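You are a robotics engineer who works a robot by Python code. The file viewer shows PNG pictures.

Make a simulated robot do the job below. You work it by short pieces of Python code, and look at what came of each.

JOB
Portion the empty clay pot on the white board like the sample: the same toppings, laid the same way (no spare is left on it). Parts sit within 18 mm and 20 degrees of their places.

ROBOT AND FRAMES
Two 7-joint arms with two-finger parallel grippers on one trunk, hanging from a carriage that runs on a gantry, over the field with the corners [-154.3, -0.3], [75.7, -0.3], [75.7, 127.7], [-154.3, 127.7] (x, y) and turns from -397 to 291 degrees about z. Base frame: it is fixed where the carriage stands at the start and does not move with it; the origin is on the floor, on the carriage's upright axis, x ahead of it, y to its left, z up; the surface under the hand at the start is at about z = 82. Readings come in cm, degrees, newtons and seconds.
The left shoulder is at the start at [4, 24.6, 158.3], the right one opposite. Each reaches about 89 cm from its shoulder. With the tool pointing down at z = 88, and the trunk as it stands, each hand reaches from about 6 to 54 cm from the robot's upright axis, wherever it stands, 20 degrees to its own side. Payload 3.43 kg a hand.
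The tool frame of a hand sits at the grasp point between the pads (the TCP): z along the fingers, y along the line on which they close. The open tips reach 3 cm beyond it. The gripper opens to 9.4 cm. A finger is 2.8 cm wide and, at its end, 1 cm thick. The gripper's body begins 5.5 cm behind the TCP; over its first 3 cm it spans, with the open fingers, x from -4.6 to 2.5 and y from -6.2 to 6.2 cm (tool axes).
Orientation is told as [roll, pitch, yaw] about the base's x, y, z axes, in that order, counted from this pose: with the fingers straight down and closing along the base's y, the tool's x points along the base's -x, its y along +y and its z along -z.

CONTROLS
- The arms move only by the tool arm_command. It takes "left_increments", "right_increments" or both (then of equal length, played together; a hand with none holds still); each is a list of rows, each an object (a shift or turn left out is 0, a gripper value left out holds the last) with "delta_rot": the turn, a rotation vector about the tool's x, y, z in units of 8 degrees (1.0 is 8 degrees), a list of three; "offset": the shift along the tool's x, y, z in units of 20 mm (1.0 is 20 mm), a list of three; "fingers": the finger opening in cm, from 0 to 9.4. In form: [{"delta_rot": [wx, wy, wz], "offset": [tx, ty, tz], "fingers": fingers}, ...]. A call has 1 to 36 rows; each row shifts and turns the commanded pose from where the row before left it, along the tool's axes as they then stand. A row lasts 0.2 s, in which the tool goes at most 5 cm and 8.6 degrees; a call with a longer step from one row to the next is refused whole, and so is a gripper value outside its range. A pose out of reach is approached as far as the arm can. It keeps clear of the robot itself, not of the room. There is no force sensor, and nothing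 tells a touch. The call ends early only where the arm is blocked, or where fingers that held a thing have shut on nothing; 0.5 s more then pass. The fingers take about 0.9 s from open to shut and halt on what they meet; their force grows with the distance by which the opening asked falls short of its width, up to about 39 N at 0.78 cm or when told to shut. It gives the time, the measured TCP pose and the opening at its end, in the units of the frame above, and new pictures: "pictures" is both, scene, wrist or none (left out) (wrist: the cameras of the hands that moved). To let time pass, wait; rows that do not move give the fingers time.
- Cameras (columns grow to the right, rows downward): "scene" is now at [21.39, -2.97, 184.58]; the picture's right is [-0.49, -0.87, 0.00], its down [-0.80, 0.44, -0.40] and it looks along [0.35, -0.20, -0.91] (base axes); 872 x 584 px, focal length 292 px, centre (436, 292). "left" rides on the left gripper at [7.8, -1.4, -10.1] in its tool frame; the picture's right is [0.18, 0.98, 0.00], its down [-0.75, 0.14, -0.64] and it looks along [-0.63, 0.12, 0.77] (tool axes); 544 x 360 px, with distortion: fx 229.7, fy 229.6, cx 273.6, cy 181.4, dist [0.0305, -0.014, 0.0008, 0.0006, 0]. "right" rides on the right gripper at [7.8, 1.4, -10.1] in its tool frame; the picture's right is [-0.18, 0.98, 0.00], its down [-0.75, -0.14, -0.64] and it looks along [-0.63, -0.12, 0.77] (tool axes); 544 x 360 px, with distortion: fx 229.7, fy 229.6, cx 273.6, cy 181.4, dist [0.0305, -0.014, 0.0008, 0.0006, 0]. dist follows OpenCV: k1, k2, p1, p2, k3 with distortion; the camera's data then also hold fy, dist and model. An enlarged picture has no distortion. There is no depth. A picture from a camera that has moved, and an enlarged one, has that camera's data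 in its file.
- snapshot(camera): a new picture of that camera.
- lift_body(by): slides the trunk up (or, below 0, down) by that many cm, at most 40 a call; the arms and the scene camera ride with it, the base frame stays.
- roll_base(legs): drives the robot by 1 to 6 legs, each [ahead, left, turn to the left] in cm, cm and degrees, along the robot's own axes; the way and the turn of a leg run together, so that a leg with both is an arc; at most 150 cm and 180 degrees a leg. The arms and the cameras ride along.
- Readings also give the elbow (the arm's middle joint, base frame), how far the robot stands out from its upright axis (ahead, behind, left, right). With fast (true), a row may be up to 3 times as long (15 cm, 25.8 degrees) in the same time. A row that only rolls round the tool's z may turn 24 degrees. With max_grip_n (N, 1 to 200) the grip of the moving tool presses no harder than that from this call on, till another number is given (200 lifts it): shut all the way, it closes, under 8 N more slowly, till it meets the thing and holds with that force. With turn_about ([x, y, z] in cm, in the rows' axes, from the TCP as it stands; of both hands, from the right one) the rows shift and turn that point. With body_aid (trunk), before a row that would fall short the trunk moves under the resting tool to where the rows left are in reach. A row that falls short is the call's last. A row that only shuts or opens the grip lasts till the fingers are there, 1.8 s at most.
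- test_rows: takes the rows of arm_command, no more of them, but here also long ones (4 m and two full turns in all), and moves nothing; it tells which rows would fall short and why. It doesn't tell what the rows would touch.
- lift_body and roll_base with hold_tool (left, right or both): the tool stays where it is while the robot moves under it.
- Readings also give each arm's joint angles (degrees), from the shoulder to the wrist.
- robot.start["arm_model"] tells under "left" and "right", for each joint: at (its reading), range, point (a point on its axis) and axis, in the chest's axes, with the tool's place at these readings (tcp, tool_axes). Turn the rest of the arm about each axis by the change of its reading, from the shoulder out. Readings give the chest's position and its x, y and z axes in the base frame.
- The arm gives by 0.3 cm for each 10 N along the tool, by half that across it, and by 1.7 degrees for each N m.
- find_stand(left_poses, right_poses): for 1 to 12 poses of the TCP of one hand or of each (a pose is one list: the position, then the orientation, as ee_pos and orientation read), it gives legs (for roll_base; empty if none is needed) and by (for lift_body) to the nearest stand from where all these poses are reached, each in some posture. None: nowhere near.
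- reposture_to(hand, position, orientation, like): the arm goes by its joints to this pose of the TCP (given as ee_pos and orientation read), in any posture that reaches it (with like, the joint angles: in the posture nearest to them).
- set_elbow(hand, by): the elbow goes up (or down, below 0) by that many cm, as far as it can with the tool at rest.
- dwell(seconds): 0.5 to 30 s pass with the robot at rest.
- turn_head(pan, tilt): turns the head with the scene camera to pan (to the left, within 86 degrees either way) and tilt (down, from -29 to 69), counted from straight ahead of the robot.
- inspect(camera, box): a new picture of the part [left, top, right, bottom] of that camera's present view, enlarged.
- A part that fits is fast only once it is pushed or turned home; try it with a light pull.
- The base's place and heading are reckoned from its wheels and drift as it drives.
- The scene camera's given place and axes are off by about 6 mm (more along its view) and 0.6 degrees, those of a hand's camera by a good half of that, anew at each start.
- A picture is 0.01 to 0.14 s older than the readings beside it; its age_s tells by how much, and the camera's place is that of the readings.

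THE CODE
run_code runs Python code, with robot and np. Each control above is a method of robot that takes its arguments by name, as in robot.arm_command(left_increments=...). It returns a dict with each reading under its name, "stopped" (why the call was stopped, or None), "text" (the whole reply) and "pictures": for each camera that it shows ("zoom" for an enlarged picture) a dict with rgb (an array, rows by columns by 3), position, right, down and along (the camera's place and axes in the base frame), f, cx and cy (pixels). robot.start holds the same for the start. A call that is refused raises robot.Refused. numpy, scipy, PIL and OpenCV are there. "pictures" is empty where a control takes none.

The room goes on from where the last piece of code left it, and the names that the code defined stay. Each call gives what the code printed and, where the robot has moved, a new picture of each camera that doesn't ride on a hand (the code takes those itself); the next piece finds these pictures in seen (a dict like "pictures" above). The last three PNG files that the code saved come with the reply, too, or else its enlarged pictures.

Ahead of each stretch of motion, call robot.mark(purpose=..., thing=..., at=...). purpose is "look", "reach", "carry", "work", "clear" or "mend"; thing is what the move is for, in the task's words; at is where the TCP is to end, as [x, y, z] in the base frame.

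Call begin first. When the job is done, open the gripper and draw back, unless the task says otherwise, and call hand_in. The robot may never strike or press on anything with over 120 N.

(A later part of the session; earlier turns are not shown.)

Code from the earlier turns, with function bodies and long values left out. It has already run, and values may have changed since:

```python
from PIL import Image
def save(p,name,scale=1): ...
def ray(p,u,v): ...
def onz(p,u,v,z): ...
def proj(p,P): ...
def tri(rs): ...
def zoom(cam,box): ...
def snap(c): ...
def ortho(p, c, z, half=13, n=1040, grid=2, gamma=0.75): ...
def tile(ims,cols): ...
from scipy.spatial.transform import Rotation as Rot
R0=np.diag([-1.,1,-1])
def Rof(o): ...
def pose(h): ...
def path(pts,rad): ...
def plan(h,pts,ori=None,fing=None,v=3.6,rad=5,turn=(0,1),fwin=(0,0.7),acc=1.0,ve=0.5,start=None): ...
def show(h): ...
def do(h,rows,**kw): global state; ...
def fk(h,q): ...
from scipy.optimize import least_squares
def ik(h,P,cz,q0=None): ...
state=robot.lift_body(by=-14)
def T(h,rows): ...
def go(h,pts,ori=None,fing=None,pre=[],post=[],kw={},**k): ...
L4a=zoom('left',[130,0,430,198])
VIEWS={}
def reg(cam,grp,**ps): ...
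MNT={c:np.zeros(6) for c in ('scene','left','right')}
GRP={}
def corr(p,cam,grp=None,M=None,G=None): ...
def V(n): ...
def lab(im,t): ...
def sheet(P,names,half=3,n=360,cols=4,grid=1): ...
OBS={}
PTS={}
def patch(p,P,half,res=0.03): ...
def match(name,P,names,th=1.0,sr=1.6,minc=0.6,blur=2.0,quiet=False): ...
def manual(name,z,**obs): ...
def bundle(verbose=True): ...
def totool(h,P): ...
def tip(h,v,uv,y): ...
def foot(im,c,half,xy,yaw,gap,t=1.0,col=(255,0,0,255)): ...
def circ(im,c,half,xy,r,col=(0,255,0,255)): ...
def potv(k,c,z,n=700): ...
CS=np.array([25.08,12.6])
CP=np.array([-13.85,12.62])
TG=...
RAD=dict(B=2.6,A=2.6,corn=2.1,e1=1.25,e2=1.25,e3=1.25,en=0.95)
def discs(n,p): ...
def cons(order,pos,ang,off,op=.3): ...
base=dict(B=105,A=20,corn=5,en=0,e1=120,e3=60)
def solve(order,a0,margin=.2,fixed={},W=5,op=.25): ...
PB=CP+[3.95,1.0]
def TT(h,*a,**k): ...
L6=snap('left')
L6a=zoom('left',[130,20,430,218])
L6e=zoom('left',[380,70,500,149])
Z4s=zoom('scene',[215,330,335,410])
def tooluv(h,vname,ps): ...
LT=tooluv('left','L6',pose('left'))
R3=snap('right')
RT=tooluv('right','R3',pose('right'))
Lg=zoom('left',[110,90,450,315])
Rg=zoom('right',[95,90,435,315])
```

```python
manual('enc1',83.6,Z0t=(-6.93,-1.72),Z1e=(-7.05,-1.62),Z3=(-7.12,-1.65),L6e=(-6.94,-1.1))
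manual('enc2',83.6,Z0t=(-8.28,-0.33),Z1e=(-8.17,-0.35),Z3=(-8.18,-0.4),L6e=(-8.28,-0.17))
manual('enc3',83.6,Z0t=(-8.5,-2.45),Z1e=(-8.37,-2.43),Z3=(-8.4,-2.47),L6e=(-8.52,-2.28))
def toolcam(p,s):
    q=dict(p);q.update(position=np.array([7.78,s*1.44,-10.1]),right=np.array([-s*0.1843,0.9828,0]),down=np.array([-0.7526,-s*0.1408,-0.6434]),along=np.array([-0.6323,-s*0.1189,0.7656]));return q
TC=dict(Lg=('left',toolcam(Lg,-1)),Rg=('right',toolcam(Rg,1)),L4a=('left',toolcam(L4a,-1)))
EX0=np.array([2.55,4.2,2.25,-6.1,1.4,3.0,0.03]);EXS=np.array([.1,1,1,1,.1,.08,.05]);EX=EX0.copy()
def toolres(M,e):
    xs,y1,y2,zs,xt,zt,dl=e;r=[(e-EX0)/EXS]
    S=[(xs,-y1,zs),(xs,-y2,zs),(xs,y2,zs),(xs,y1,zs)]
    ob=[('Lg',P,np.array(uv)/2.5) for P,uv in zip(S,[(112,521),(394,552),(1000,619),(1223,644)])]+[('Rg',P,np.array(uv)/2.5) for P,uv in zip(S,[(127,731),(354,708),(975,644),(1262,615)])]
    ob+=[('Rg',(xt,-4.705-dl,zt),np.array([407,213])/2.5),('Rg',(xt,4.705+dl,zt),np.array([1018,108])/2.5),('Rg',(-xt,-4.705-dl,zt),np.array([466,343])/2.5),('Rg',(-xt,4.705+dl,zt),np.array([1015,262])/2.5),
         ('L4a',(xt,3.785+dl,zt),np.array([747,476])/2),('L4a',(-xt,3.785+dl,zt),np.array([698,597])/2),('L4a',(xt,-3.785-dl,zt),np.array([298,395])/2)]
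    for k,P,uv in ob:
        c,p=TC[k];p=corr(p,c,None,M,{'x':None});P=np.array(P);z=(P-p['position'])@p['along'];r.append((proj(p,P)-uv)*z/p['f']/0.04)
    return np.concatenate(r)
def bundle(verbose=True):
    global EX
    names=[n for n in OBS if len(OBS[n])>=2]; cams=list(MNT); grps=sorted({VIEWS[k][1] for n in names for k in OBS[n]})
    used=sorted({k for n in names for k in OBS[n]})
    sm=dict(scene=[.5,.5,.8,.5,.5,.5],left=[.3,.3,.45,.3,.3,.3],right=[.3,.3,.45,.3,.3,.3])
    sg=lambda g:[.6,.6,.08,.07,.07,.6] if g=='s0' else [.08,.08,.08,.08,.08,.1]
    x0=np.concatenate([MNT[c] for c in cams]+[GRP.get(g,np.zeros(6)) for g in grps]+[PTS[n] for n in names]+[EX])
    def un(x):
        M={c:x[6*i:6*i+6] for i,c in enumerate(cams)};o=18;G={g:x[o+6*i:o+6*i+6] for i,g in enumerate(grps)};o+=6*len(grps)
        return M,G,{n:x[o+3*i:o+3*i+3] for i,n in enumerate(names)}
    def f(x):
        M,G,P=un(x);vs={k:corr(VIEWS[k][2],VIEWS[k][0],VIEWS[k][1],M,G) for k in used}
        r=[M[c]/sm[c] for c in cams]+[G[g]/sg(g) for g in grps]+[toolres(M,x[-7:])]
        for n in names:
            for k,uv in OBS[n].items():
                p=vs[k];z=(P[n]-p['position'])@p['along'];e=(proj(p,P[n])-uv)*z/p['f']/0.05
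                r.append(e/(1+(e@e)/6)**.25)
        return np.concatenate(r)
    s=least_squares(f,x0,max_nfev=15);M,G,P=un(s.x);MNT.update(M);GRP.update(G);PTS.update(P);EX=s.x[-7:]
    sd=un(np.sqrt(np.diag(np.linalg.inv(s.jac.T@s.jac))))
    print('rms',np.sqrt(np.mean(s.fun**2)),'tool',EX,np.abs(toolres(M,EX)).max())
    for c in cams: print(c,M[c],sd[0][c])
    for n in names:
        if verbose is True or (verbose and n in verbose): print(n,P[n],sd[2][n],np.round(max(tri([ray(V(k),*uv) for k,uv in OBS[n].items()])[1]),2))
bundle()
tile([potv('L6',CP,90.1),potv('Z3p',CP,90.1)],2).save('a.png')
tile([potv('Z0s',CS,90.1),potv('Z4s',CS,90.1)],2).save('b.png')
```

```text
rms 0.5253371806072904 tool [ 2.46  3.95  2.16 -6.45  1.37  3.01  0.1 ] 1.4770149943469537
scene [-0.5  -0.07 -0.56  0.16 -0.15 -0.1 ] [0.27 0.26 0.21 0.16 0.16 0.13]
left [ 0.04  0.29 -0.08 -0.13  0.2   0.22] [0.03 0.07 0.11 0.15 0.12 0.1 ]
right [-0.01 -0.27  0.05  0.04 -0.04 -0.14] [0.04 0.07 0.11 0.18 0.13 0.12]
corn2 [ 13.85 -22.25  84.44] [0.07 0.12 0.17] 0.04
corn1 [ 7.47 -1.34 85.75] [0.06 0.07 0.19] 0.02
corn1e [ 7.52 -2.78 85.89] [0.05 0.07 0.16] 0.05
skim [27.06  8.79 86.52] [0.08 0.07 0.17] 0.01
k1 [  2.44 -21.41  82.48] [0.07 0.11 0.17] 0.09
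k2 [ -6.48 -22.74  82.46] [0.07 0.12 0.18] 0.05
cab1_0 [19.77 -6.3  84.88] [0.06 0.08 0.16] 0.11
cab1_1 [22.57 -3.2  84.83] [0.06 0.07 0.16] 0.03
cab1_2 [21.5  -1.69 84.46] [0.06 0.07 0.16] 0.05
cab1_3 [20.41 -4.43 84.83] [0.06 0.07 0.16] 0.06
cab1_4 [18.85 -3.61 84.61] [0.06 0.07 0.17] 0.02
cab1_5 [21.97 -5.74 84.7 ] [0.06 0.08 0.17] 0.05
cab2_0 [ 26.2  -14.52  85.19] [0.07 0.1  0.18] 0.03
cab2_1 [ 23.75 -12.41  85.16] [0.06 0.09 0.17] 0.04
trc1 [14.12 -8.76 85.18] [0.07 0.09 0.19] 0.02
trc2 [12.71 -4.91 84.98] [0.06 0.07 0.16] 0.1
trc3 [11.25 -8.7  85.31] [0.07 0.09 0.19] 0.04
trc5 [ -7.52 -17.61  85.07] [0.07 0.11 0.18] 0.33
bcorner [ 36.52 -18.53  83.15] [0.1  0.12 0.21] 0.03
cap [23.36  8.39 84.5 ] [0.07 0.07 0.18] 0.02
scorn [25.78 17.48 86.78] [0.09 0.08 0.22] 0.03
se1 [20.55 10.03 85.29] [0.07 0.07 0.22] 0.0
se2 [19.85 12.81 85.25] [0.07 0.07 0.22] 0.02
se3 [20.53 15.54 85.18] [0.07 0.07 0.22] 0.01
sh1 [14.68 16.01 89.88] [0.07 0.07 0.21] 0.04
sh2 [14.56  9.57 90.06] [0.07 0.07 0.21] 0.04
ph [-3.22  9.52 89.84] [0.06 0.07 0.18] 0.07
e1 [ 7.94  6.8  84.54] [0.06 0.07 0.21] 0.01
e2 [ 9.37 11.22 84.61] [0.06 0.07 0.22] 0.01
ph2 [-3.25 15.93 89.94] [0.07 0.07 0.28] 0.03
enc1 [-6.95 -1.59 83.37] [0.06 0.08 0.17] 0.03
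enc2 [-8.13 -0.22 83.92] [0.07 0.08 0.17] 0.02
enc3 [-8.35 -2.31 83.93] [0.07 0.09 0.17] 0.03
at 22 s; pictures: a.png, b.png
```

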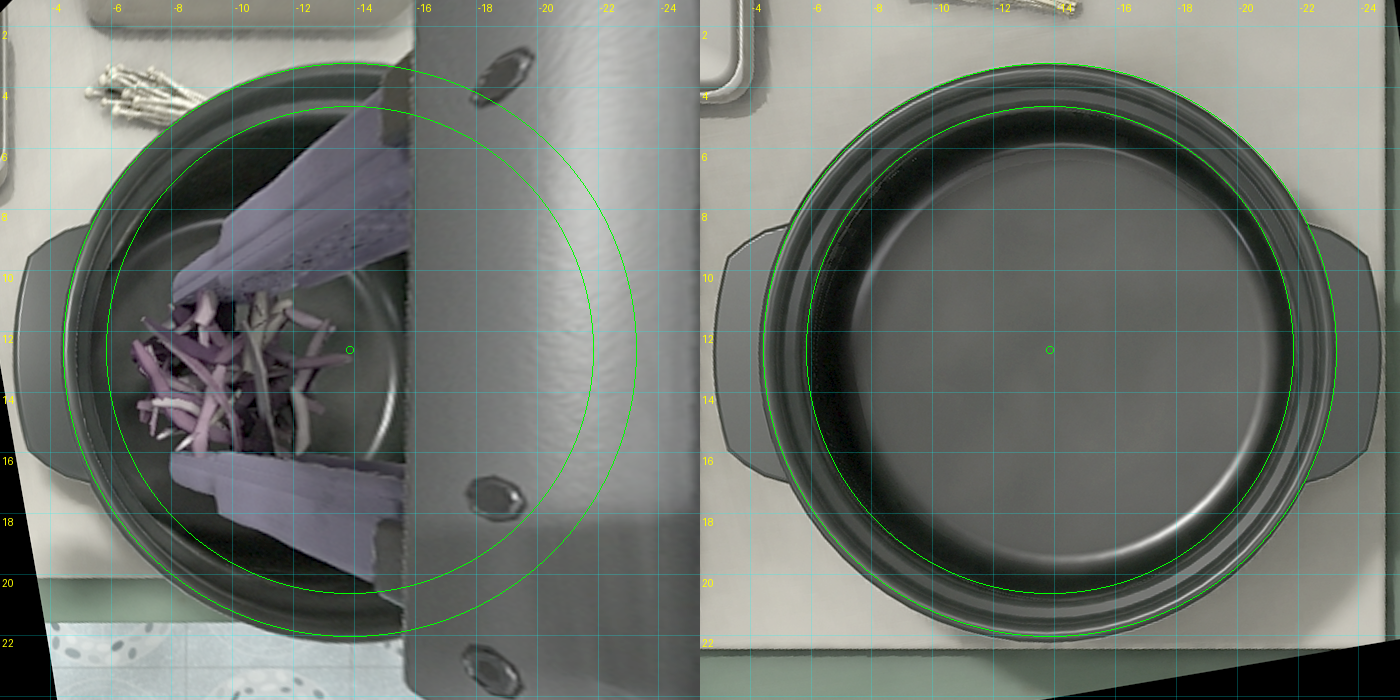

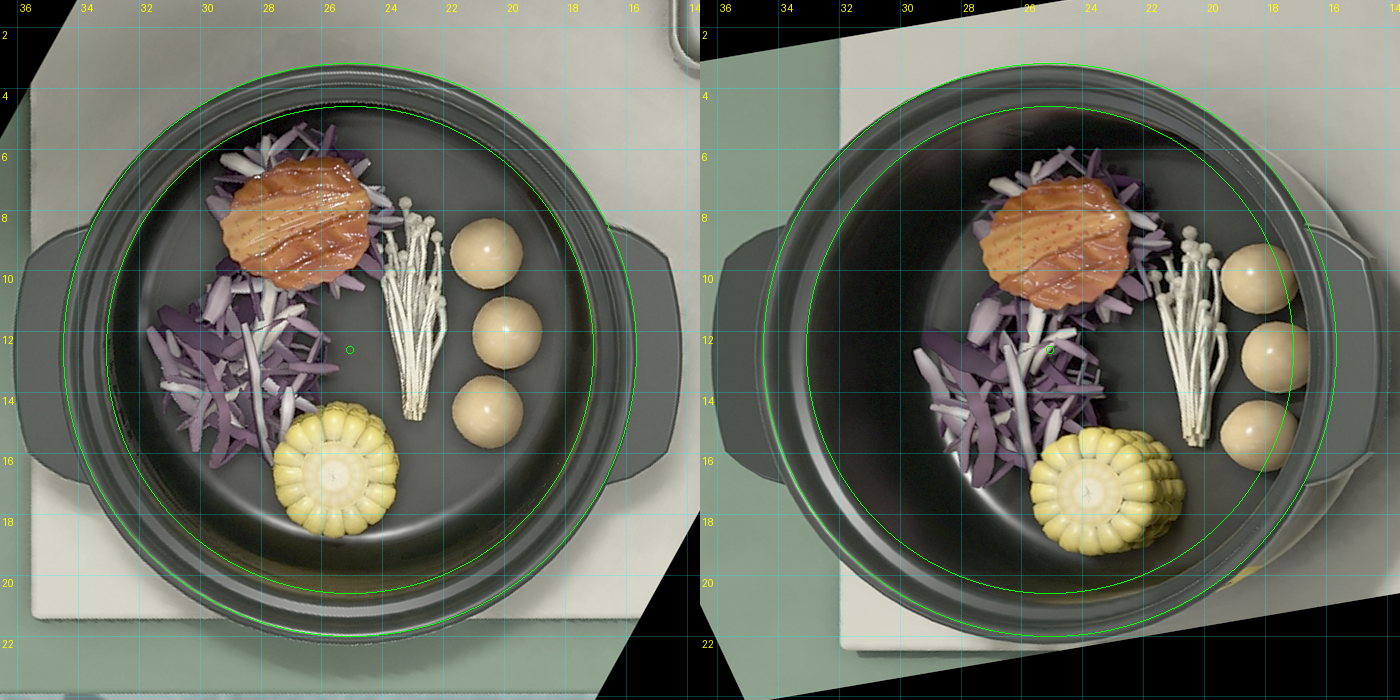

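```python
CS=np.array([25.15,12.72]); CP=np.array([-13.8,12.72]); PB=CP+[3.95,1.05]
go('left',[[*PB,90],[*PB,87.35]],-181,v=1.5,ve=.35)
L7a=zoom('left',[130,20,430,218])
robot.mark(purpose='clear',thing='first red cabbage heap',at=[*PB.tolist(),95])
do('left',[dict(fingers=5.7)])
L8=snap('left'); L8a=zoom('left',[130,20,430,218]); reg('left','l8',L8=L8,L8a=L8a)
save(L7a,'a.png',2); save(L8a,'b.png',2); save(L8,'c.png',2)
```

```text
t 23.8 left [-9.68, 13.64, 87.36] [0.0, 0.2, 178.6] gap 5.04 J [-24.8, 16.7, -34.1, 113.4, 12.9, -83.8, -66.2] elbow [10.22, 42.78, 113.5] chest [-22.13, 35.4, 144.42] stopped None
t 24.5 left [-9.69, 13.64, 87.34] [0.1, 0.4, 178.7] gap 5.62 J [-24.7, 16.7, -34.2, 113.3, 13.0, -83.8, -66.1] elbow [10.68, 42.42, 113.54] chest [-22.13, 35.4, 144.42] stopped None
at 25 s; pictures: scene, a.png, b.png, c.png
```

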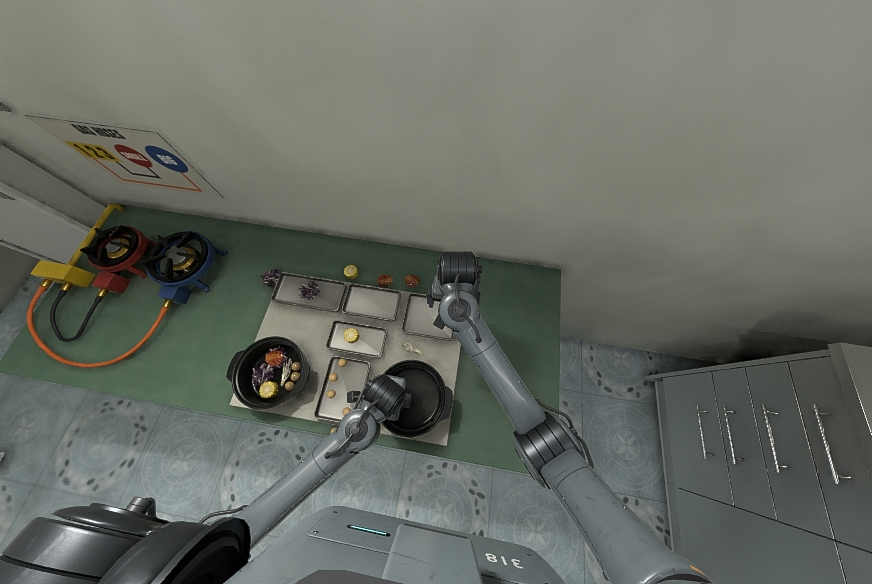

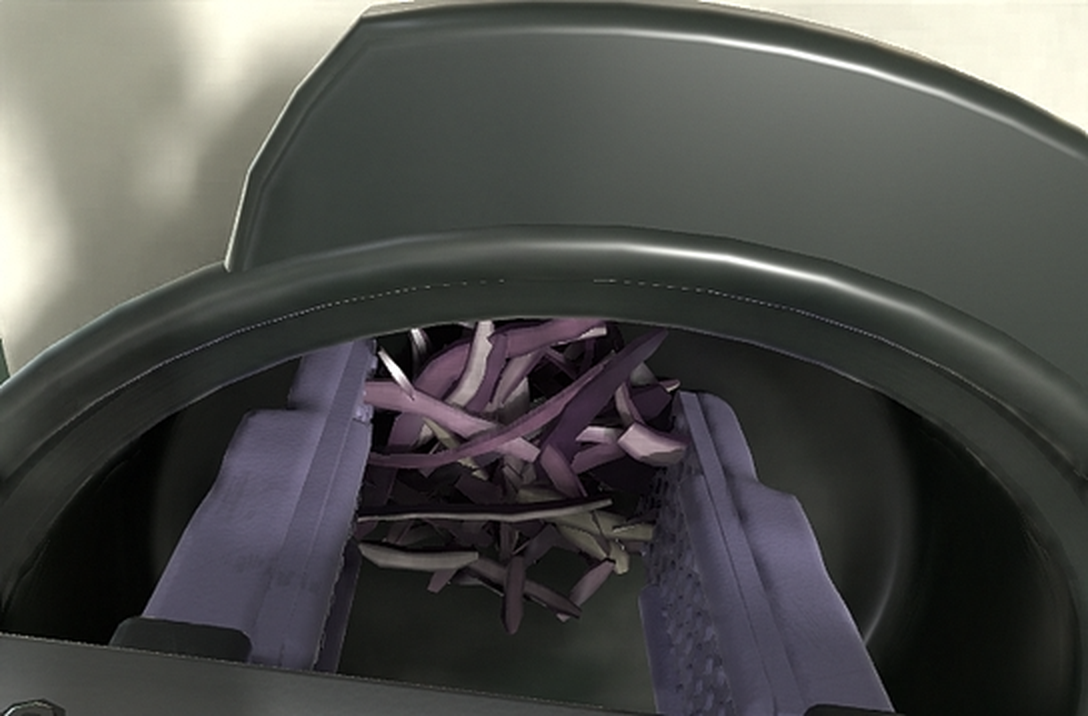

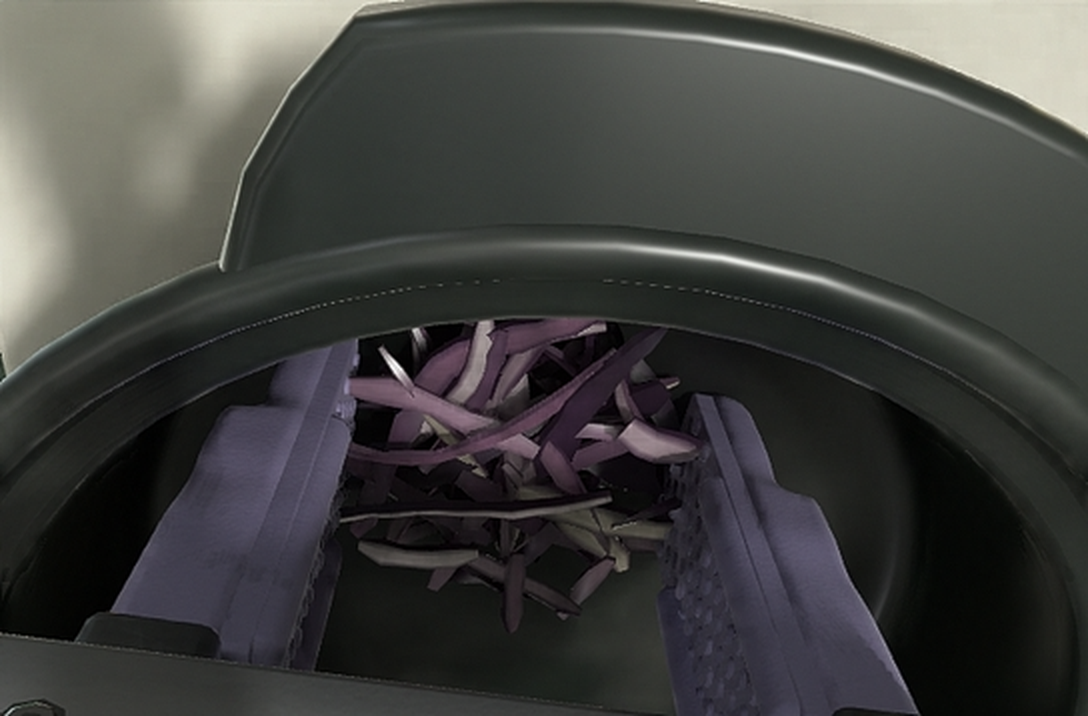

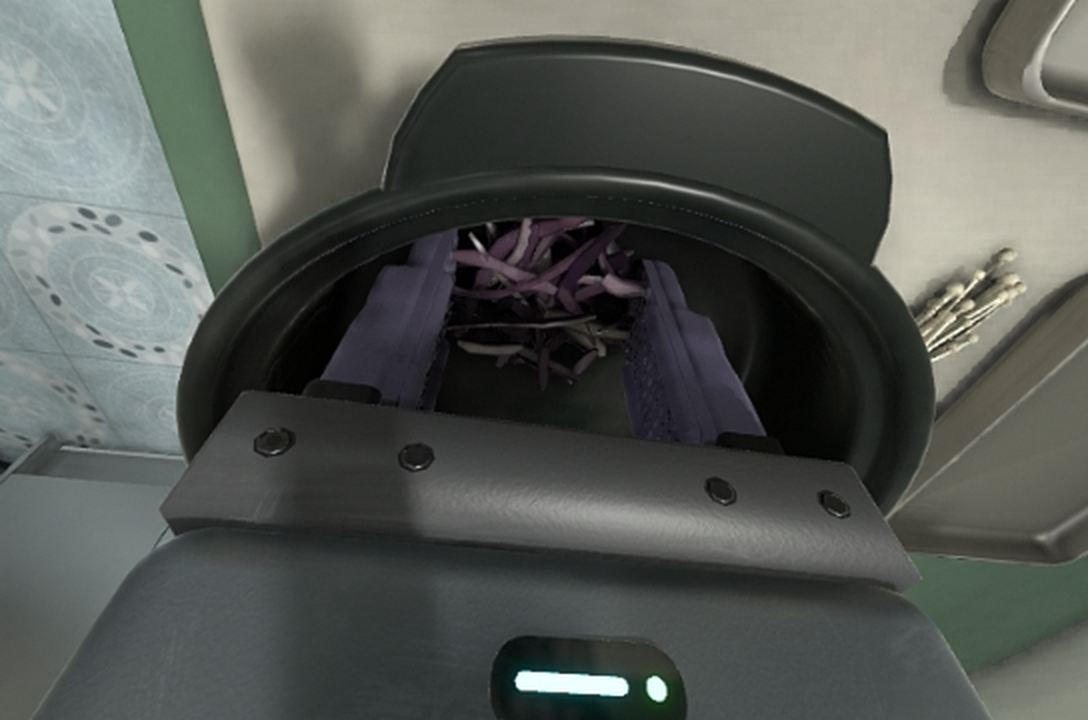

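```python
def gotry(h,pts,ori,fing=None,turns=((.15,.9),(.25,.95),(.1,.7),(.4,1)),**k):
    err=None
    for t in turns:
        try: return go(h,pts,ori,fing,turn=t,**k)
        except RuntimeError as e: err=e; print('skip',t,str(e)[:160])
    raise err
c=np.array([24.45,-13.7]); p,o=pose('left')
robot.mark(purpose='reach',thing='second red cabbage heap in the tray',at=[*c.tolist(),86.6])
gotry('left',[[p[0],p[1],95.2],[2,4,95.2],[*c,94.5],[*c,91]],-68,6.8,fwin=(.35,1),rad=4,turns=((.1,.9),(.2,.9),(.1,.7)))
L9=snap('left'); L9a=zoom('left',[130,20,430,218]); reg('left','l9',L9=L9,L9a=L9a)
Z5p=zoom('scene',[350,360,470,440]); reg('scene','s3',Z5p=Z5p)
tile([circ(foot(ortho(V(k),c,84.7,6,480,grid=1,gamma=.6),c,6,c,-68,6.8),c,6,c,3) for k in ('Z1c','L1b','L9a')],3).save('a.png')
def cmp(k,z=85):
    ims=[]
    for kk,c in ((k,CP),('Z0s',CS)):
        im=ortho(V(kk),c,z,8.5,720,grid=0,gamma=.65)
        for n,t in TG.items():
            circ(im,c,8.5,c+t,.08)
            if n in RAD and n!='en': circ(im,c,8.5,c+t,RAD[n])
        ims.append(im)
    return tile(ims,2)
cmp('Z5p').save('b.png')
```

```text
t 29.5 left [24.4, -13.27, 91.11] [-0.3, -0.2, -67.9] gap 6.77 J [20.0, 6.7, 21.2, 67.8, 38.2, -88.3, -37.7] elbow [7.53, 17.02, 114.19] chest [-22.13, 35.4, 144.47] stopped None
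at 30 s; pictures: scene, a.png, b.png
```

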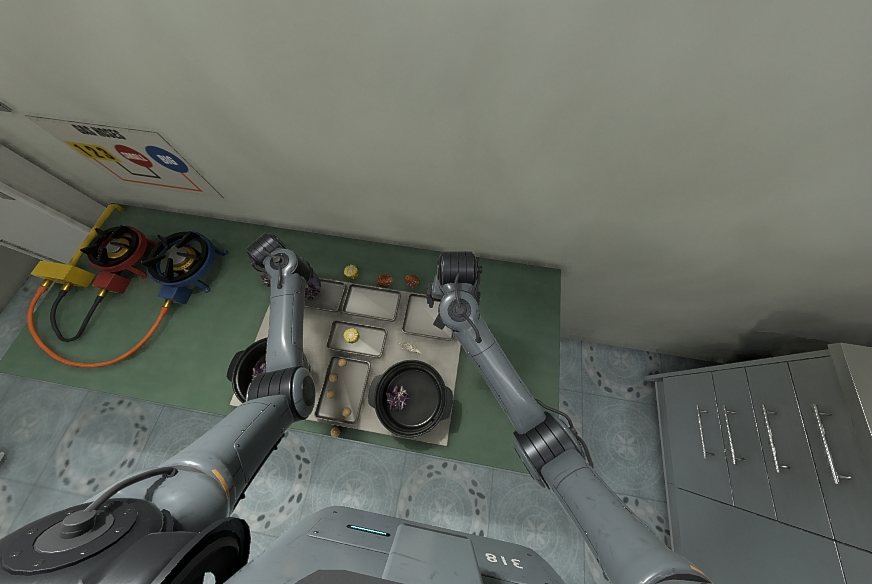

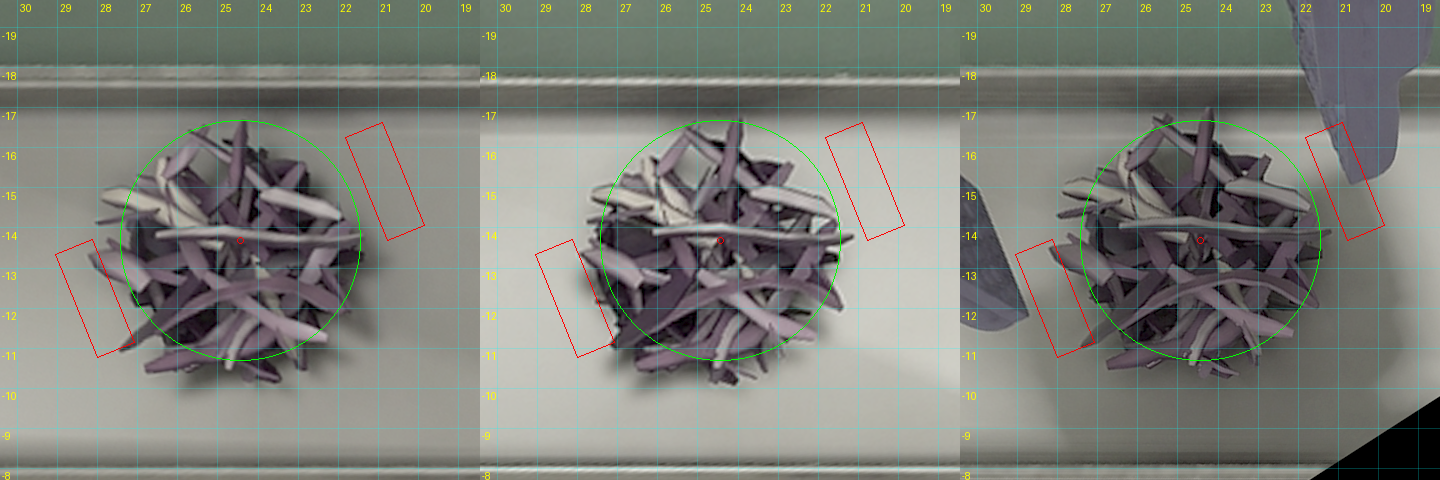

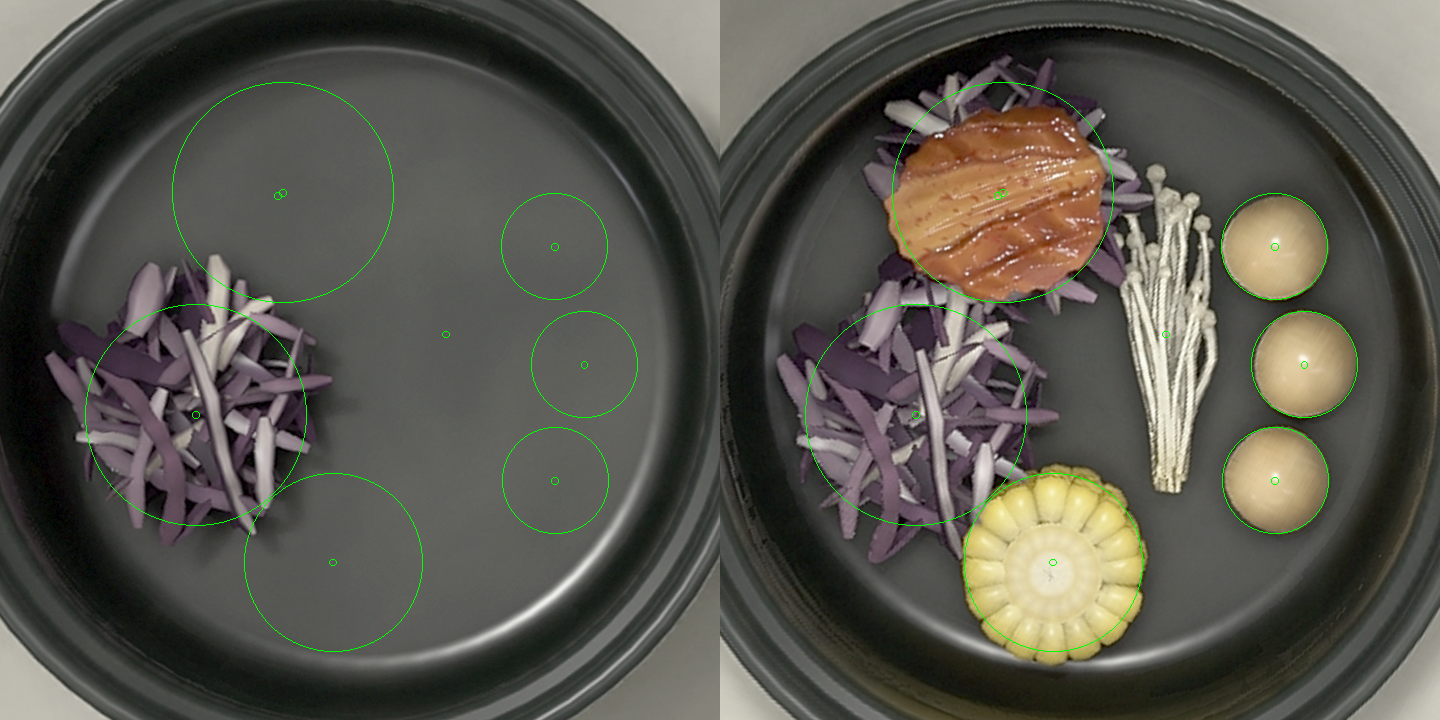

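```python
def pose(h):
    p,o=np.array(state[h+'_ee_pos'],float),np.array(state[h+'_orientation'],float)
    if state.get('_p'+h) is None:
        q=snap(h);t=toolcam(q,-1 if h=='left' else 1)
        R=np.array([q['right'],q['down'],q['along']]).T@np.array([t['right'],t['down'],t['along']])
        o2=Rot.from_matrix(R@R0.T).as_euler('xyz',degrees=True);o2=o+((o2-o+180)%360-180)
        p2=q['position']-R@t['position'];state['_p'+h]=((p+p2)/2,(o+o2)/2)
    return state['_p'+h][0].copy(),state['_p'+h][1].copy()
c=np.array([24.75,-13.35])
go('left',[[*c,88.8],[*c,86.7]],-68,v=1.5)
do('left',[dict(fingers=0)],max_grip_n=10); print(pose('left'))
L10a=zoom('left',[130,20,430,218]); reg('left','l10',L10a=L10a); save(L10a,'a.png',2)
fx=dict(B=(4.1,0.88))
solve(['B','A','corn','en','e1','e3','e2'],dict(base,e2=0),fixed=fx)
solve(['B','A','corn','e1','e3','e2','en'],dict(base,e2=0),fixed=fx)
solve(['B','A','corn','en','e2','e1','e3'],dict(base,e2=90),fixed=fx)
solve(['B','A','corn','e2','e1','e3','en'],dict(base,e2=90),fixed=fx)
solve(['B','A','e2','e1','e3','en','corn'],dict(base,e2=90),fixed=fx)
solve(['B','A','e2','e1','e3','corn','en'],dict(base,e2=90),fixed=fx)
```

```text
t 30.8 left [24.71, -13.6, 86.66] [0.0, 0.1, -67.9] gap 6.77 J [23.9, 4.9, 27.3, 57.2, 35.8, -78.7, -39.6] elbow [6.69, 14.97, 115.01] chest [-22.17, 35.38, 144.48] stopped None
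t 33.0 left [24.73, -13.54, 86.54] [0.0, 0.0, -67.9] gap 4.92 J [23.8, 4.9, 27.3, 57.3, 35.8, -78.5, -39.6] elbow [6.69, 14.97, 115.01] chest [-22.15, 35.38, 144.48] stopped None
(array([ 24.73, -13.53,  86.52]), array([ -0.01,   0.05, -67.93]))
['B', 'A', 'corn', 'en', 'e1', 'e3', 'e2'] cost 3.07
   B [4.1  0.88] d0.48 a105 o0.0 | A [ 2.22 -4.14] d0.44 a15 o0.3 | corn [0.38 5.05] d0.37 a10 o-0.5 | en [-1.24 -0.56] d0.79 a0 o0.4 | e1 [-4.6  -2.67] d0.00 a116 o0.0 | e3 [-4.57  2.87] d0.05 a61 o0.0 | e2 [-4.79  0.11] d0.51 a-7 o0.4
    [(('A', 'flat'), -0.15), (('corn', 'flat'), -0.01), (('en', 'A'), 0.01), (('A', 'finger', 'B'), 0.01), (('e2', 'wall hi'), 0.04), (('e2', 'wall hi'), 0.05), (('A', 'wall lo'), 0.06), (('e2', 'finger', 'en'), 0.08), (('A', 'wall hi'), 0.08), (('e2', 'finger', 'en'), 0.09), (('en', 'A'), 0.12), (('e2', 'finger', 'en'), 0.14)]
['B', 'A', 'corn', 'e1', 'e3', 'e2', 'en'] cost 2.22
   B [4.1  0.88] d0.48 a66 o-0.0 | A [ 2.1  -4.13] d0.34 a13 o0.3 | corn [0.42 5.05] d0.35 a9 o-0.5 | e1 [-4.43 -2.79] d0.21 a113 o-0.0 | e3 [-4.6   2.83] d0.02 a64 o-0.1 | e2 [-4.79  0.06] d0.51 a10 o-0.5 | en [-1.36 -0.42] d0.69 a0 o0.2
    [(('A', 'flat'), -0.08), (('en', 'finger', 'e2'), -0.03), (('corn', 'flat'), -0.02), (('e2', 'wall hi'), 0.03), (('en', 'A'), 0.04), (('A', 'finger', 'B'), 0.06), (('A', 'wall lo'), 0.09), (('A', 'wall hi'), 0.12), (('corn', 'wall lo'), 0.15), (('en', 'corn'), 0.16), (('e2', 'wall lo'), 0.16), (('e2', 'wall hi'), 0.16)]
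['B', 'A', 'corn', 'en', 'e2', 'e1', 'e3'] cost 1.66
   B [4.1  0.88] d0.48 a67 o0.0 | A [ 1.81 -4.17] d0.22 a12 o0.3 | corn [0.56 5.03] d0.26 a9 o-0.5 | en [-1.68  0.03] d0.72 a0 o-0.0 | e2 [-5.95 -0.11] d0.69 a91 o-0.4 | e1 [-4.15 -3.57] d1.01 a112 o-0.5 | e3 [-4.26  3.39] d0.64 a57 o-0.0
    [(('e2', 'flat'), -0.05), (('corn', 'flat'), -0.01), (('A', 'flat'), -0.0), (('corn', 'finger', 'B'), 0.11), (('e3', 'finger', 'e2'), 0.11), (('corn', 'wall lo'), 0.11), (('e3', 'wall lo'), 0.12), (('e1', 'finger', 'e2'), 0.13), (('e1', 'wall lo'), 0.13), (('e1', 'finger', 'en'), 0.14), (('e3', 'finger', 'corn'), 0.15), (('corn', 'wall hi'), 0.16)]
['B', 'A', 'corn', 'e2', 'e1', 'e3', 'en'] cost 0.95
   B [4.1  0.88] d0.48 a150 o0.0 | A [ 1.78 -4.12] d0.17 a12 o0.1 | corn [0.61 4.29] d0.49 a18 o-0.1 | e2 [-5.93 -0.01] d0.64 a90 o-0.4 | e1 [-4.21 -3.49] d0.91 a117 o-0.4 | e3 [-4.24  3.49] d0.74 a68 o-0.5 | en [-1.86 -0.46] d0.22 a0 o0.2
    [(('e2', 'flat'), -0.03), (('A', 'flat'), 0.06), (('e3', 'finger', 'e2'), 0.13), (('e1', 'finger', 'e2'), 0.13), (('e3', 'wall lo'), 0.14), (('e3', 'finger', 'corn'), 0.16), (('corn', 'finger', 'B'), 0.17), (('corn', 'wall hi'), 0.18), (('corn', 'B'), 0.18), (('corn', 'wall lo'), 0.18), (('A', 'wall lo'), 0.2), (('en', 'e1'), 0.2)]
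['B', 'A', 'e2', 'e1', 'e3', 'en', 'corn'] cost 0.87
   B [4.1  0.88] d0.48 a139 o-0.0 | A [ 1.8  -4.18] d0.23 a12 o0.2 | e2 [-5.93  0.05] d0.63 a90 o-0.4 | e1 [-4.29 -3.48] d0.87 a116 o-0.5 | e3 [-4.34  3.61] d0.81 a61 o-0.5 | en [-1.88 -0.86] d0.30 a0 o0.5 | corn [0.36 4.77] d0.27 a5 o0.0
    [(('e2', 'flat'), -0.03), (('A', 'flat'), -0.0), (('e3', 'finger', 'e2'), 0.14), (('e1', 'finger', 'e2'), 0.14), (('corn', 'wall lo'), 0.16), (('corn', 'finger', 'B'), 0.17), (('corn', 'finger', 'e3'), 0.18), (('e3', 'wall lo'), 0.19), (('corn', 'finger', 'en'), 0.19), (('A', 'wall lo'), 0.19), (('en', 'e1'), 0.19), (('en', 'finger', 'A'), 0.19)]
['B', 'A', 'e2', 'e1', 'e3', 'corn', 'en'] cost 0.77
   B [4.1  0.88] d0.48 a150 o-0.0 | A [ 1.76 -4.1 ] d0.16 a13 o0.1 | e2 [-5.92  0.08] d0.62 a89 o-0.4 | e1 [-4.23 -3.43] d0.84 a116 o-0.3 | e3 [-4.24  3.6 ] d0.83 a63 o-0.5 | corn [0.44 4.62] d0.24 a13 o-0.2 | en [-1.88 -0.47] d0.19 a0 o0.2
    [(('e2', 'flat'), -0.02), (('A', 'flat'), 0.09), (('e3', 'finger', 'e2'), 0.15), (('e1', 'finger', 'e2'), 0.15), (('corn', 'wall lo'), 0.19), (('corn', 'finger', 'B'), 0.19), (('corn', 'finger', 'e3'), 0.2), (('e3', 'wall lo'), 0.2), (('A', 'wall lo'), 0.2), (('en', 'e1'), 0.2), (('e1', 'wall lo'), 0.2), (('A', 'finger', 'B'), 0.2)]
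at 33 s; pictures: scene, a.png
```

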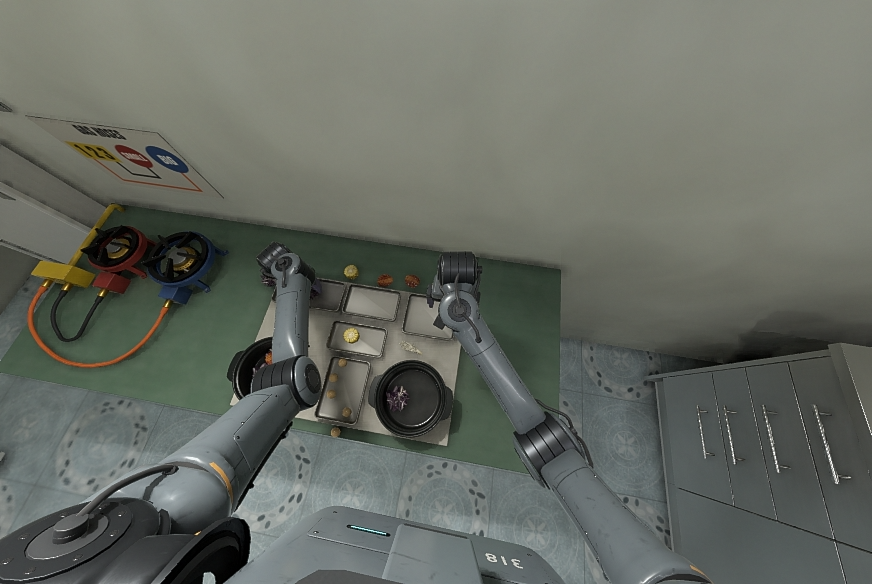

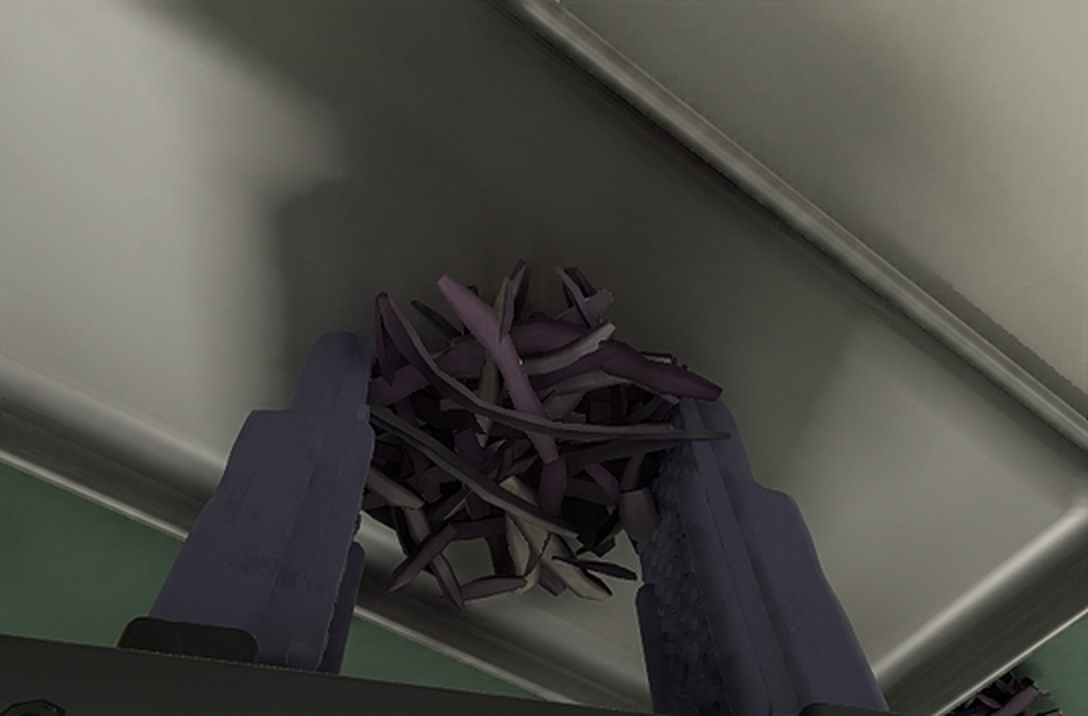

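```python
p,o=pose('left'); c=p[:2]
tile([circ(foot(ortho(V(k),c,85.1,5,600,grid=1,gamma=.5),c,5,c,-68,4.92),c,5,c,3) for k in ('L9a','L10a')],2).save('a.png')
c=np.array([20.3,-3.82])
tile([circ(foot(ortho(V(k),c,84.85,5,600,grid=1,gamma=.5),c,5,c,-57.2,5.05),c,5,c,3) for k in ('L4a','L5a')],2).save('b.png')
```

```text
at 33 s; pictures: a.png, b.png
```

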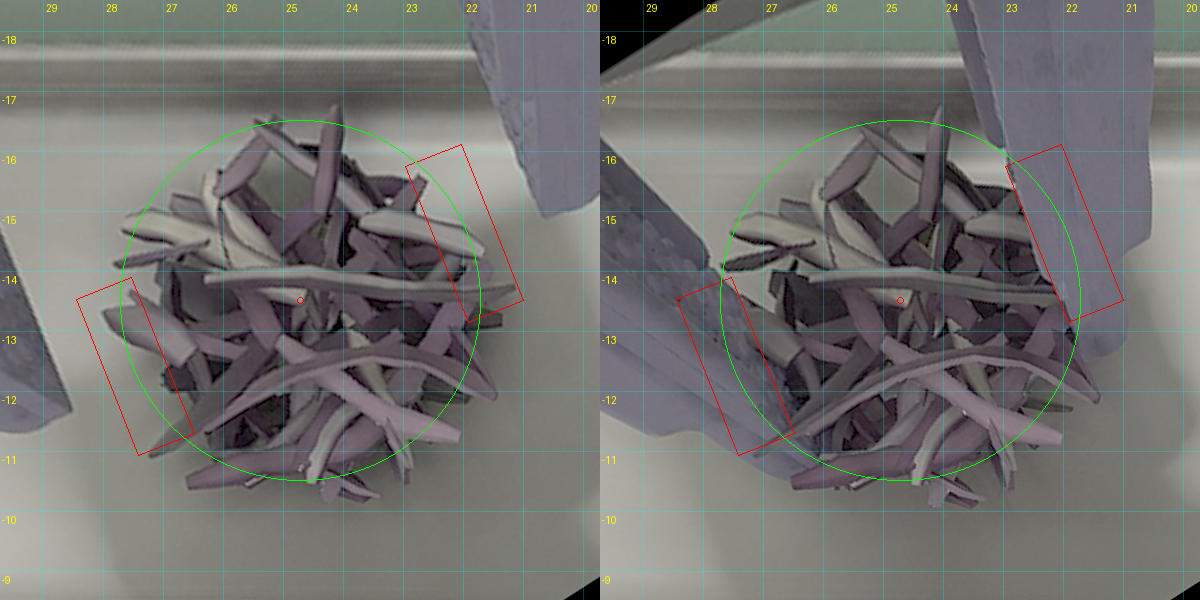

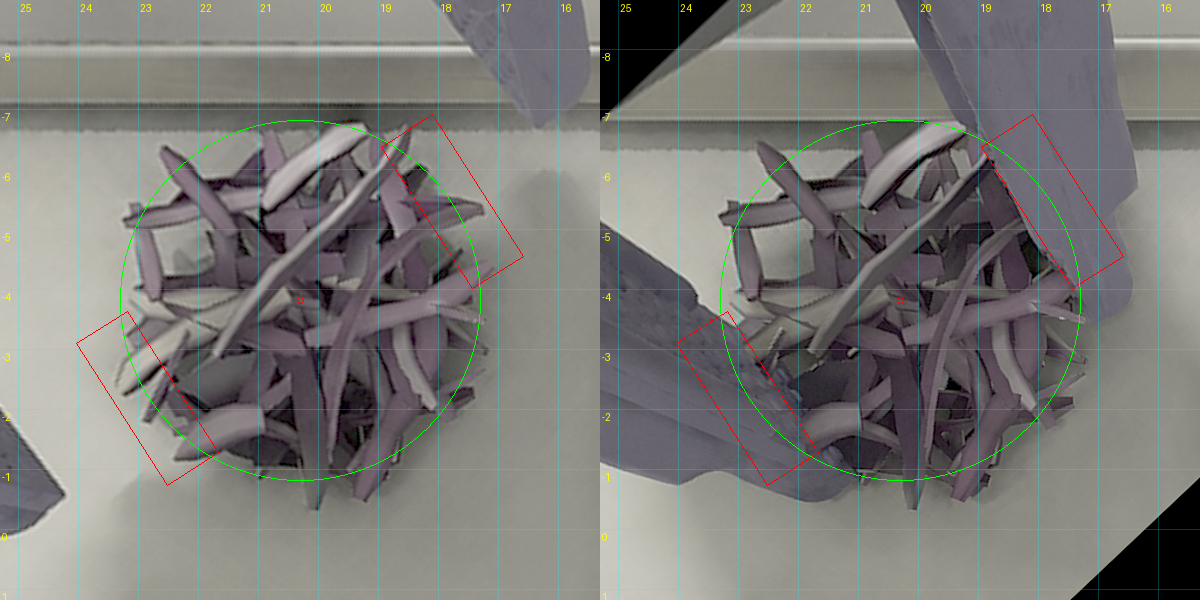

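```python
PA=CP+[1.82,-4.05]
robot.mark(purpose='carry',thing='second red cabbage heap into the clay pot',at=[*PA.tolist(),87.4])
p,o=pose('left')
gotry('left',[[p[0],p[1],93.5],[2,0,95.2],[*PA,95.2],[*PA,92]],-77,rad=4.5)
L11=snap('left'); L11a=zoom('left',[130,20,430,218]); reg('left','l11',L11=L11,L11a=L11a); print(pose('left'))
p,o=pose('left')
save(L11,'a.png',2); foot(potv('L11',CP,90.1,900),CP,11.5,p[:2],o[2],5.5,1.55).save('b.png')
```

```text
t 37.8 left [-12.01, 8.56, 92.14] [-0.1, 0.2, -77.0] gap 4.92 J [-16.9, 13.2, -34.7, 115.4, 12.7, -94.3, 37.7] elbow [8.48, 38.47, 111.78] chest [-22.16, 35.36, 144.32] stopped None
(array([-12.14,   8.63,  92.15]), array([ -0.12,   0.22, -76.99]))
at 38 s; pictures: scene, a.png, b.png
```

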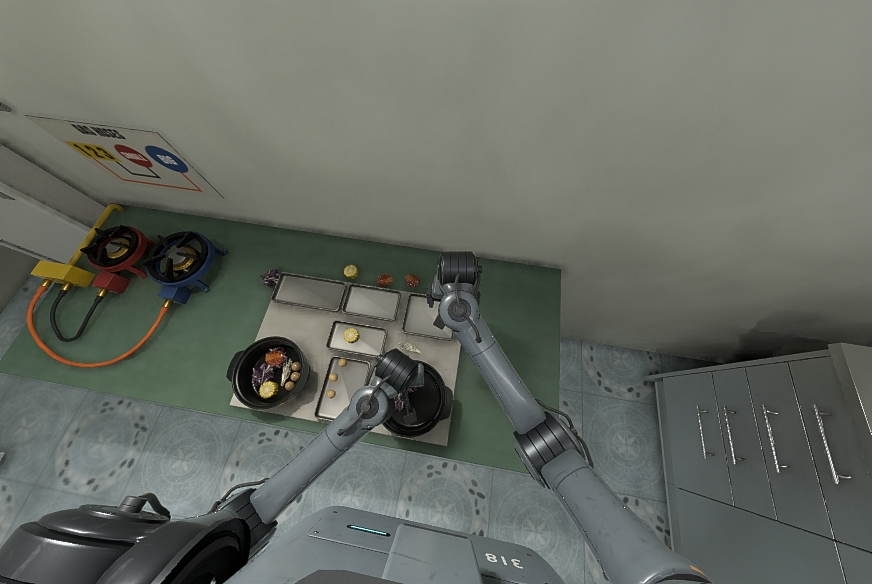

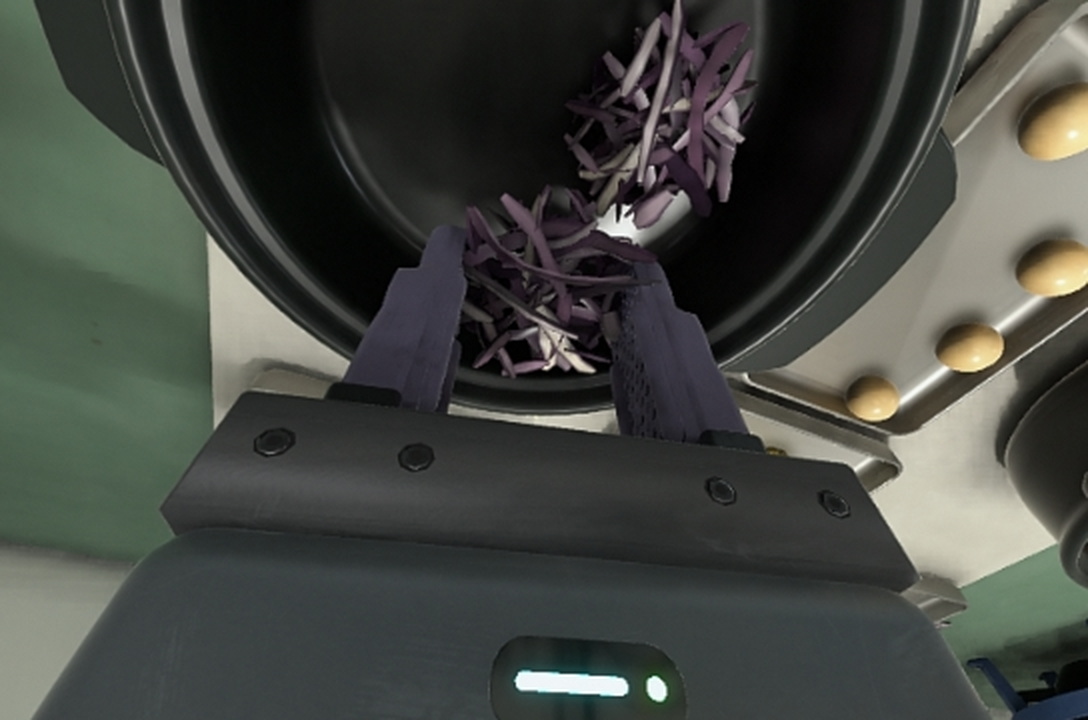

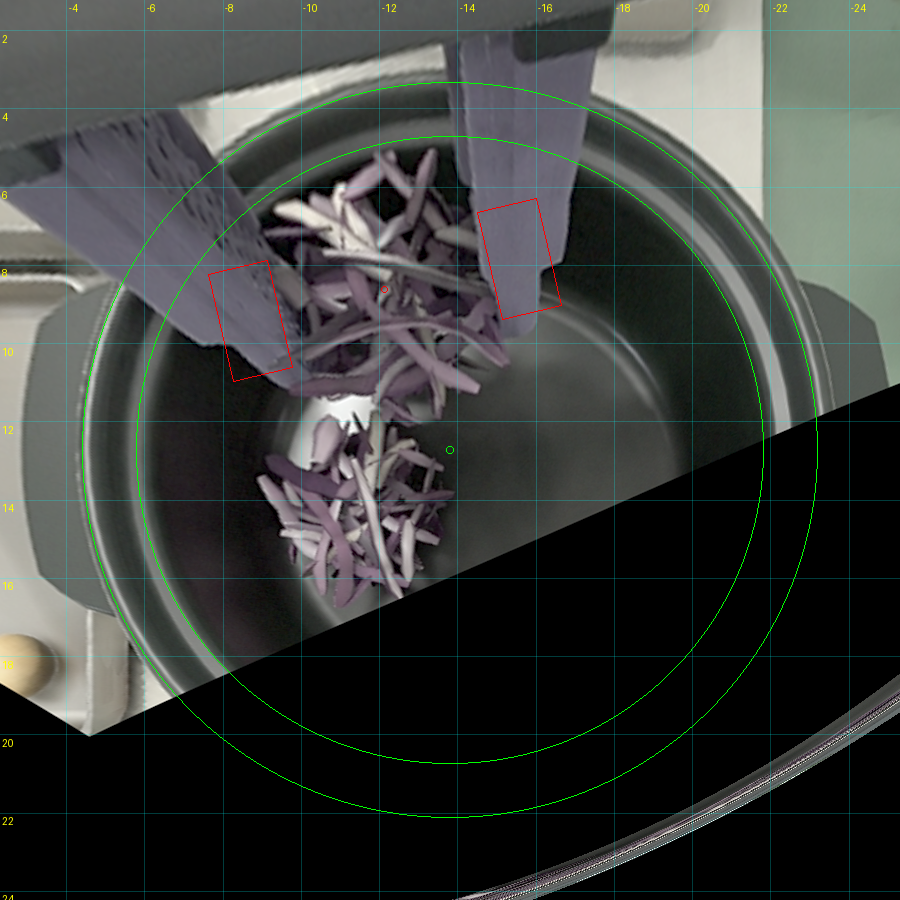

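```python
PA=np.array([-12.05,8.58])
go('left',[[*PA,90],[*PA,87.35]],-77,v=1.5,ve=.35)
L12a=zoom('left',[130,20,430,218])
robot.mark(purpose='clear',thing='second red cabbage heap',at=[*PA.tolist(),95])
do('left',[dict(fingers=5.55)])
L13=snap('left'); L13a=zoom('left',[130,20,430,218]); reg('left','l13',L13=L13,L13a=L13a)
tile([Image.fromarray(x['rgb']).resize((816,537),Image.LANCZOS) for x in (L12a,L13a)],2).save('a.png'); save(L13,'b.png',2)
c=np.array([7,13]); tile([ortho(V(k),c,84.55,9,600,grid=1) for k in ('Z0t','Z3p')],2).save('c.png')
```

```text
t 39.0 left [-11.65, 8.75, 87.25] [-0.1, -0.3, -77.0] gap 4.92 J [-17.8, 11.2, -32.9, 107.4, 12.3, -86.1, 35.7] elbow [7.45, 38.65, 111.66] chest [-22.16, 35.36, 144.32] stopped None
t 39.6 left [-11.66, 8.74, 87.26] [-0.2, -0.3, -77.0] gap 5.56 J [-17.9, 11.2, -32.8, 107.4, 12.3, -86.1, 35.7] elbow [7.45, 38.65, 111.66] chest [-22.16, 35.36, 144.32] stopped None
at 40 s; pictures: scene, a.png, b.png, c.png
```

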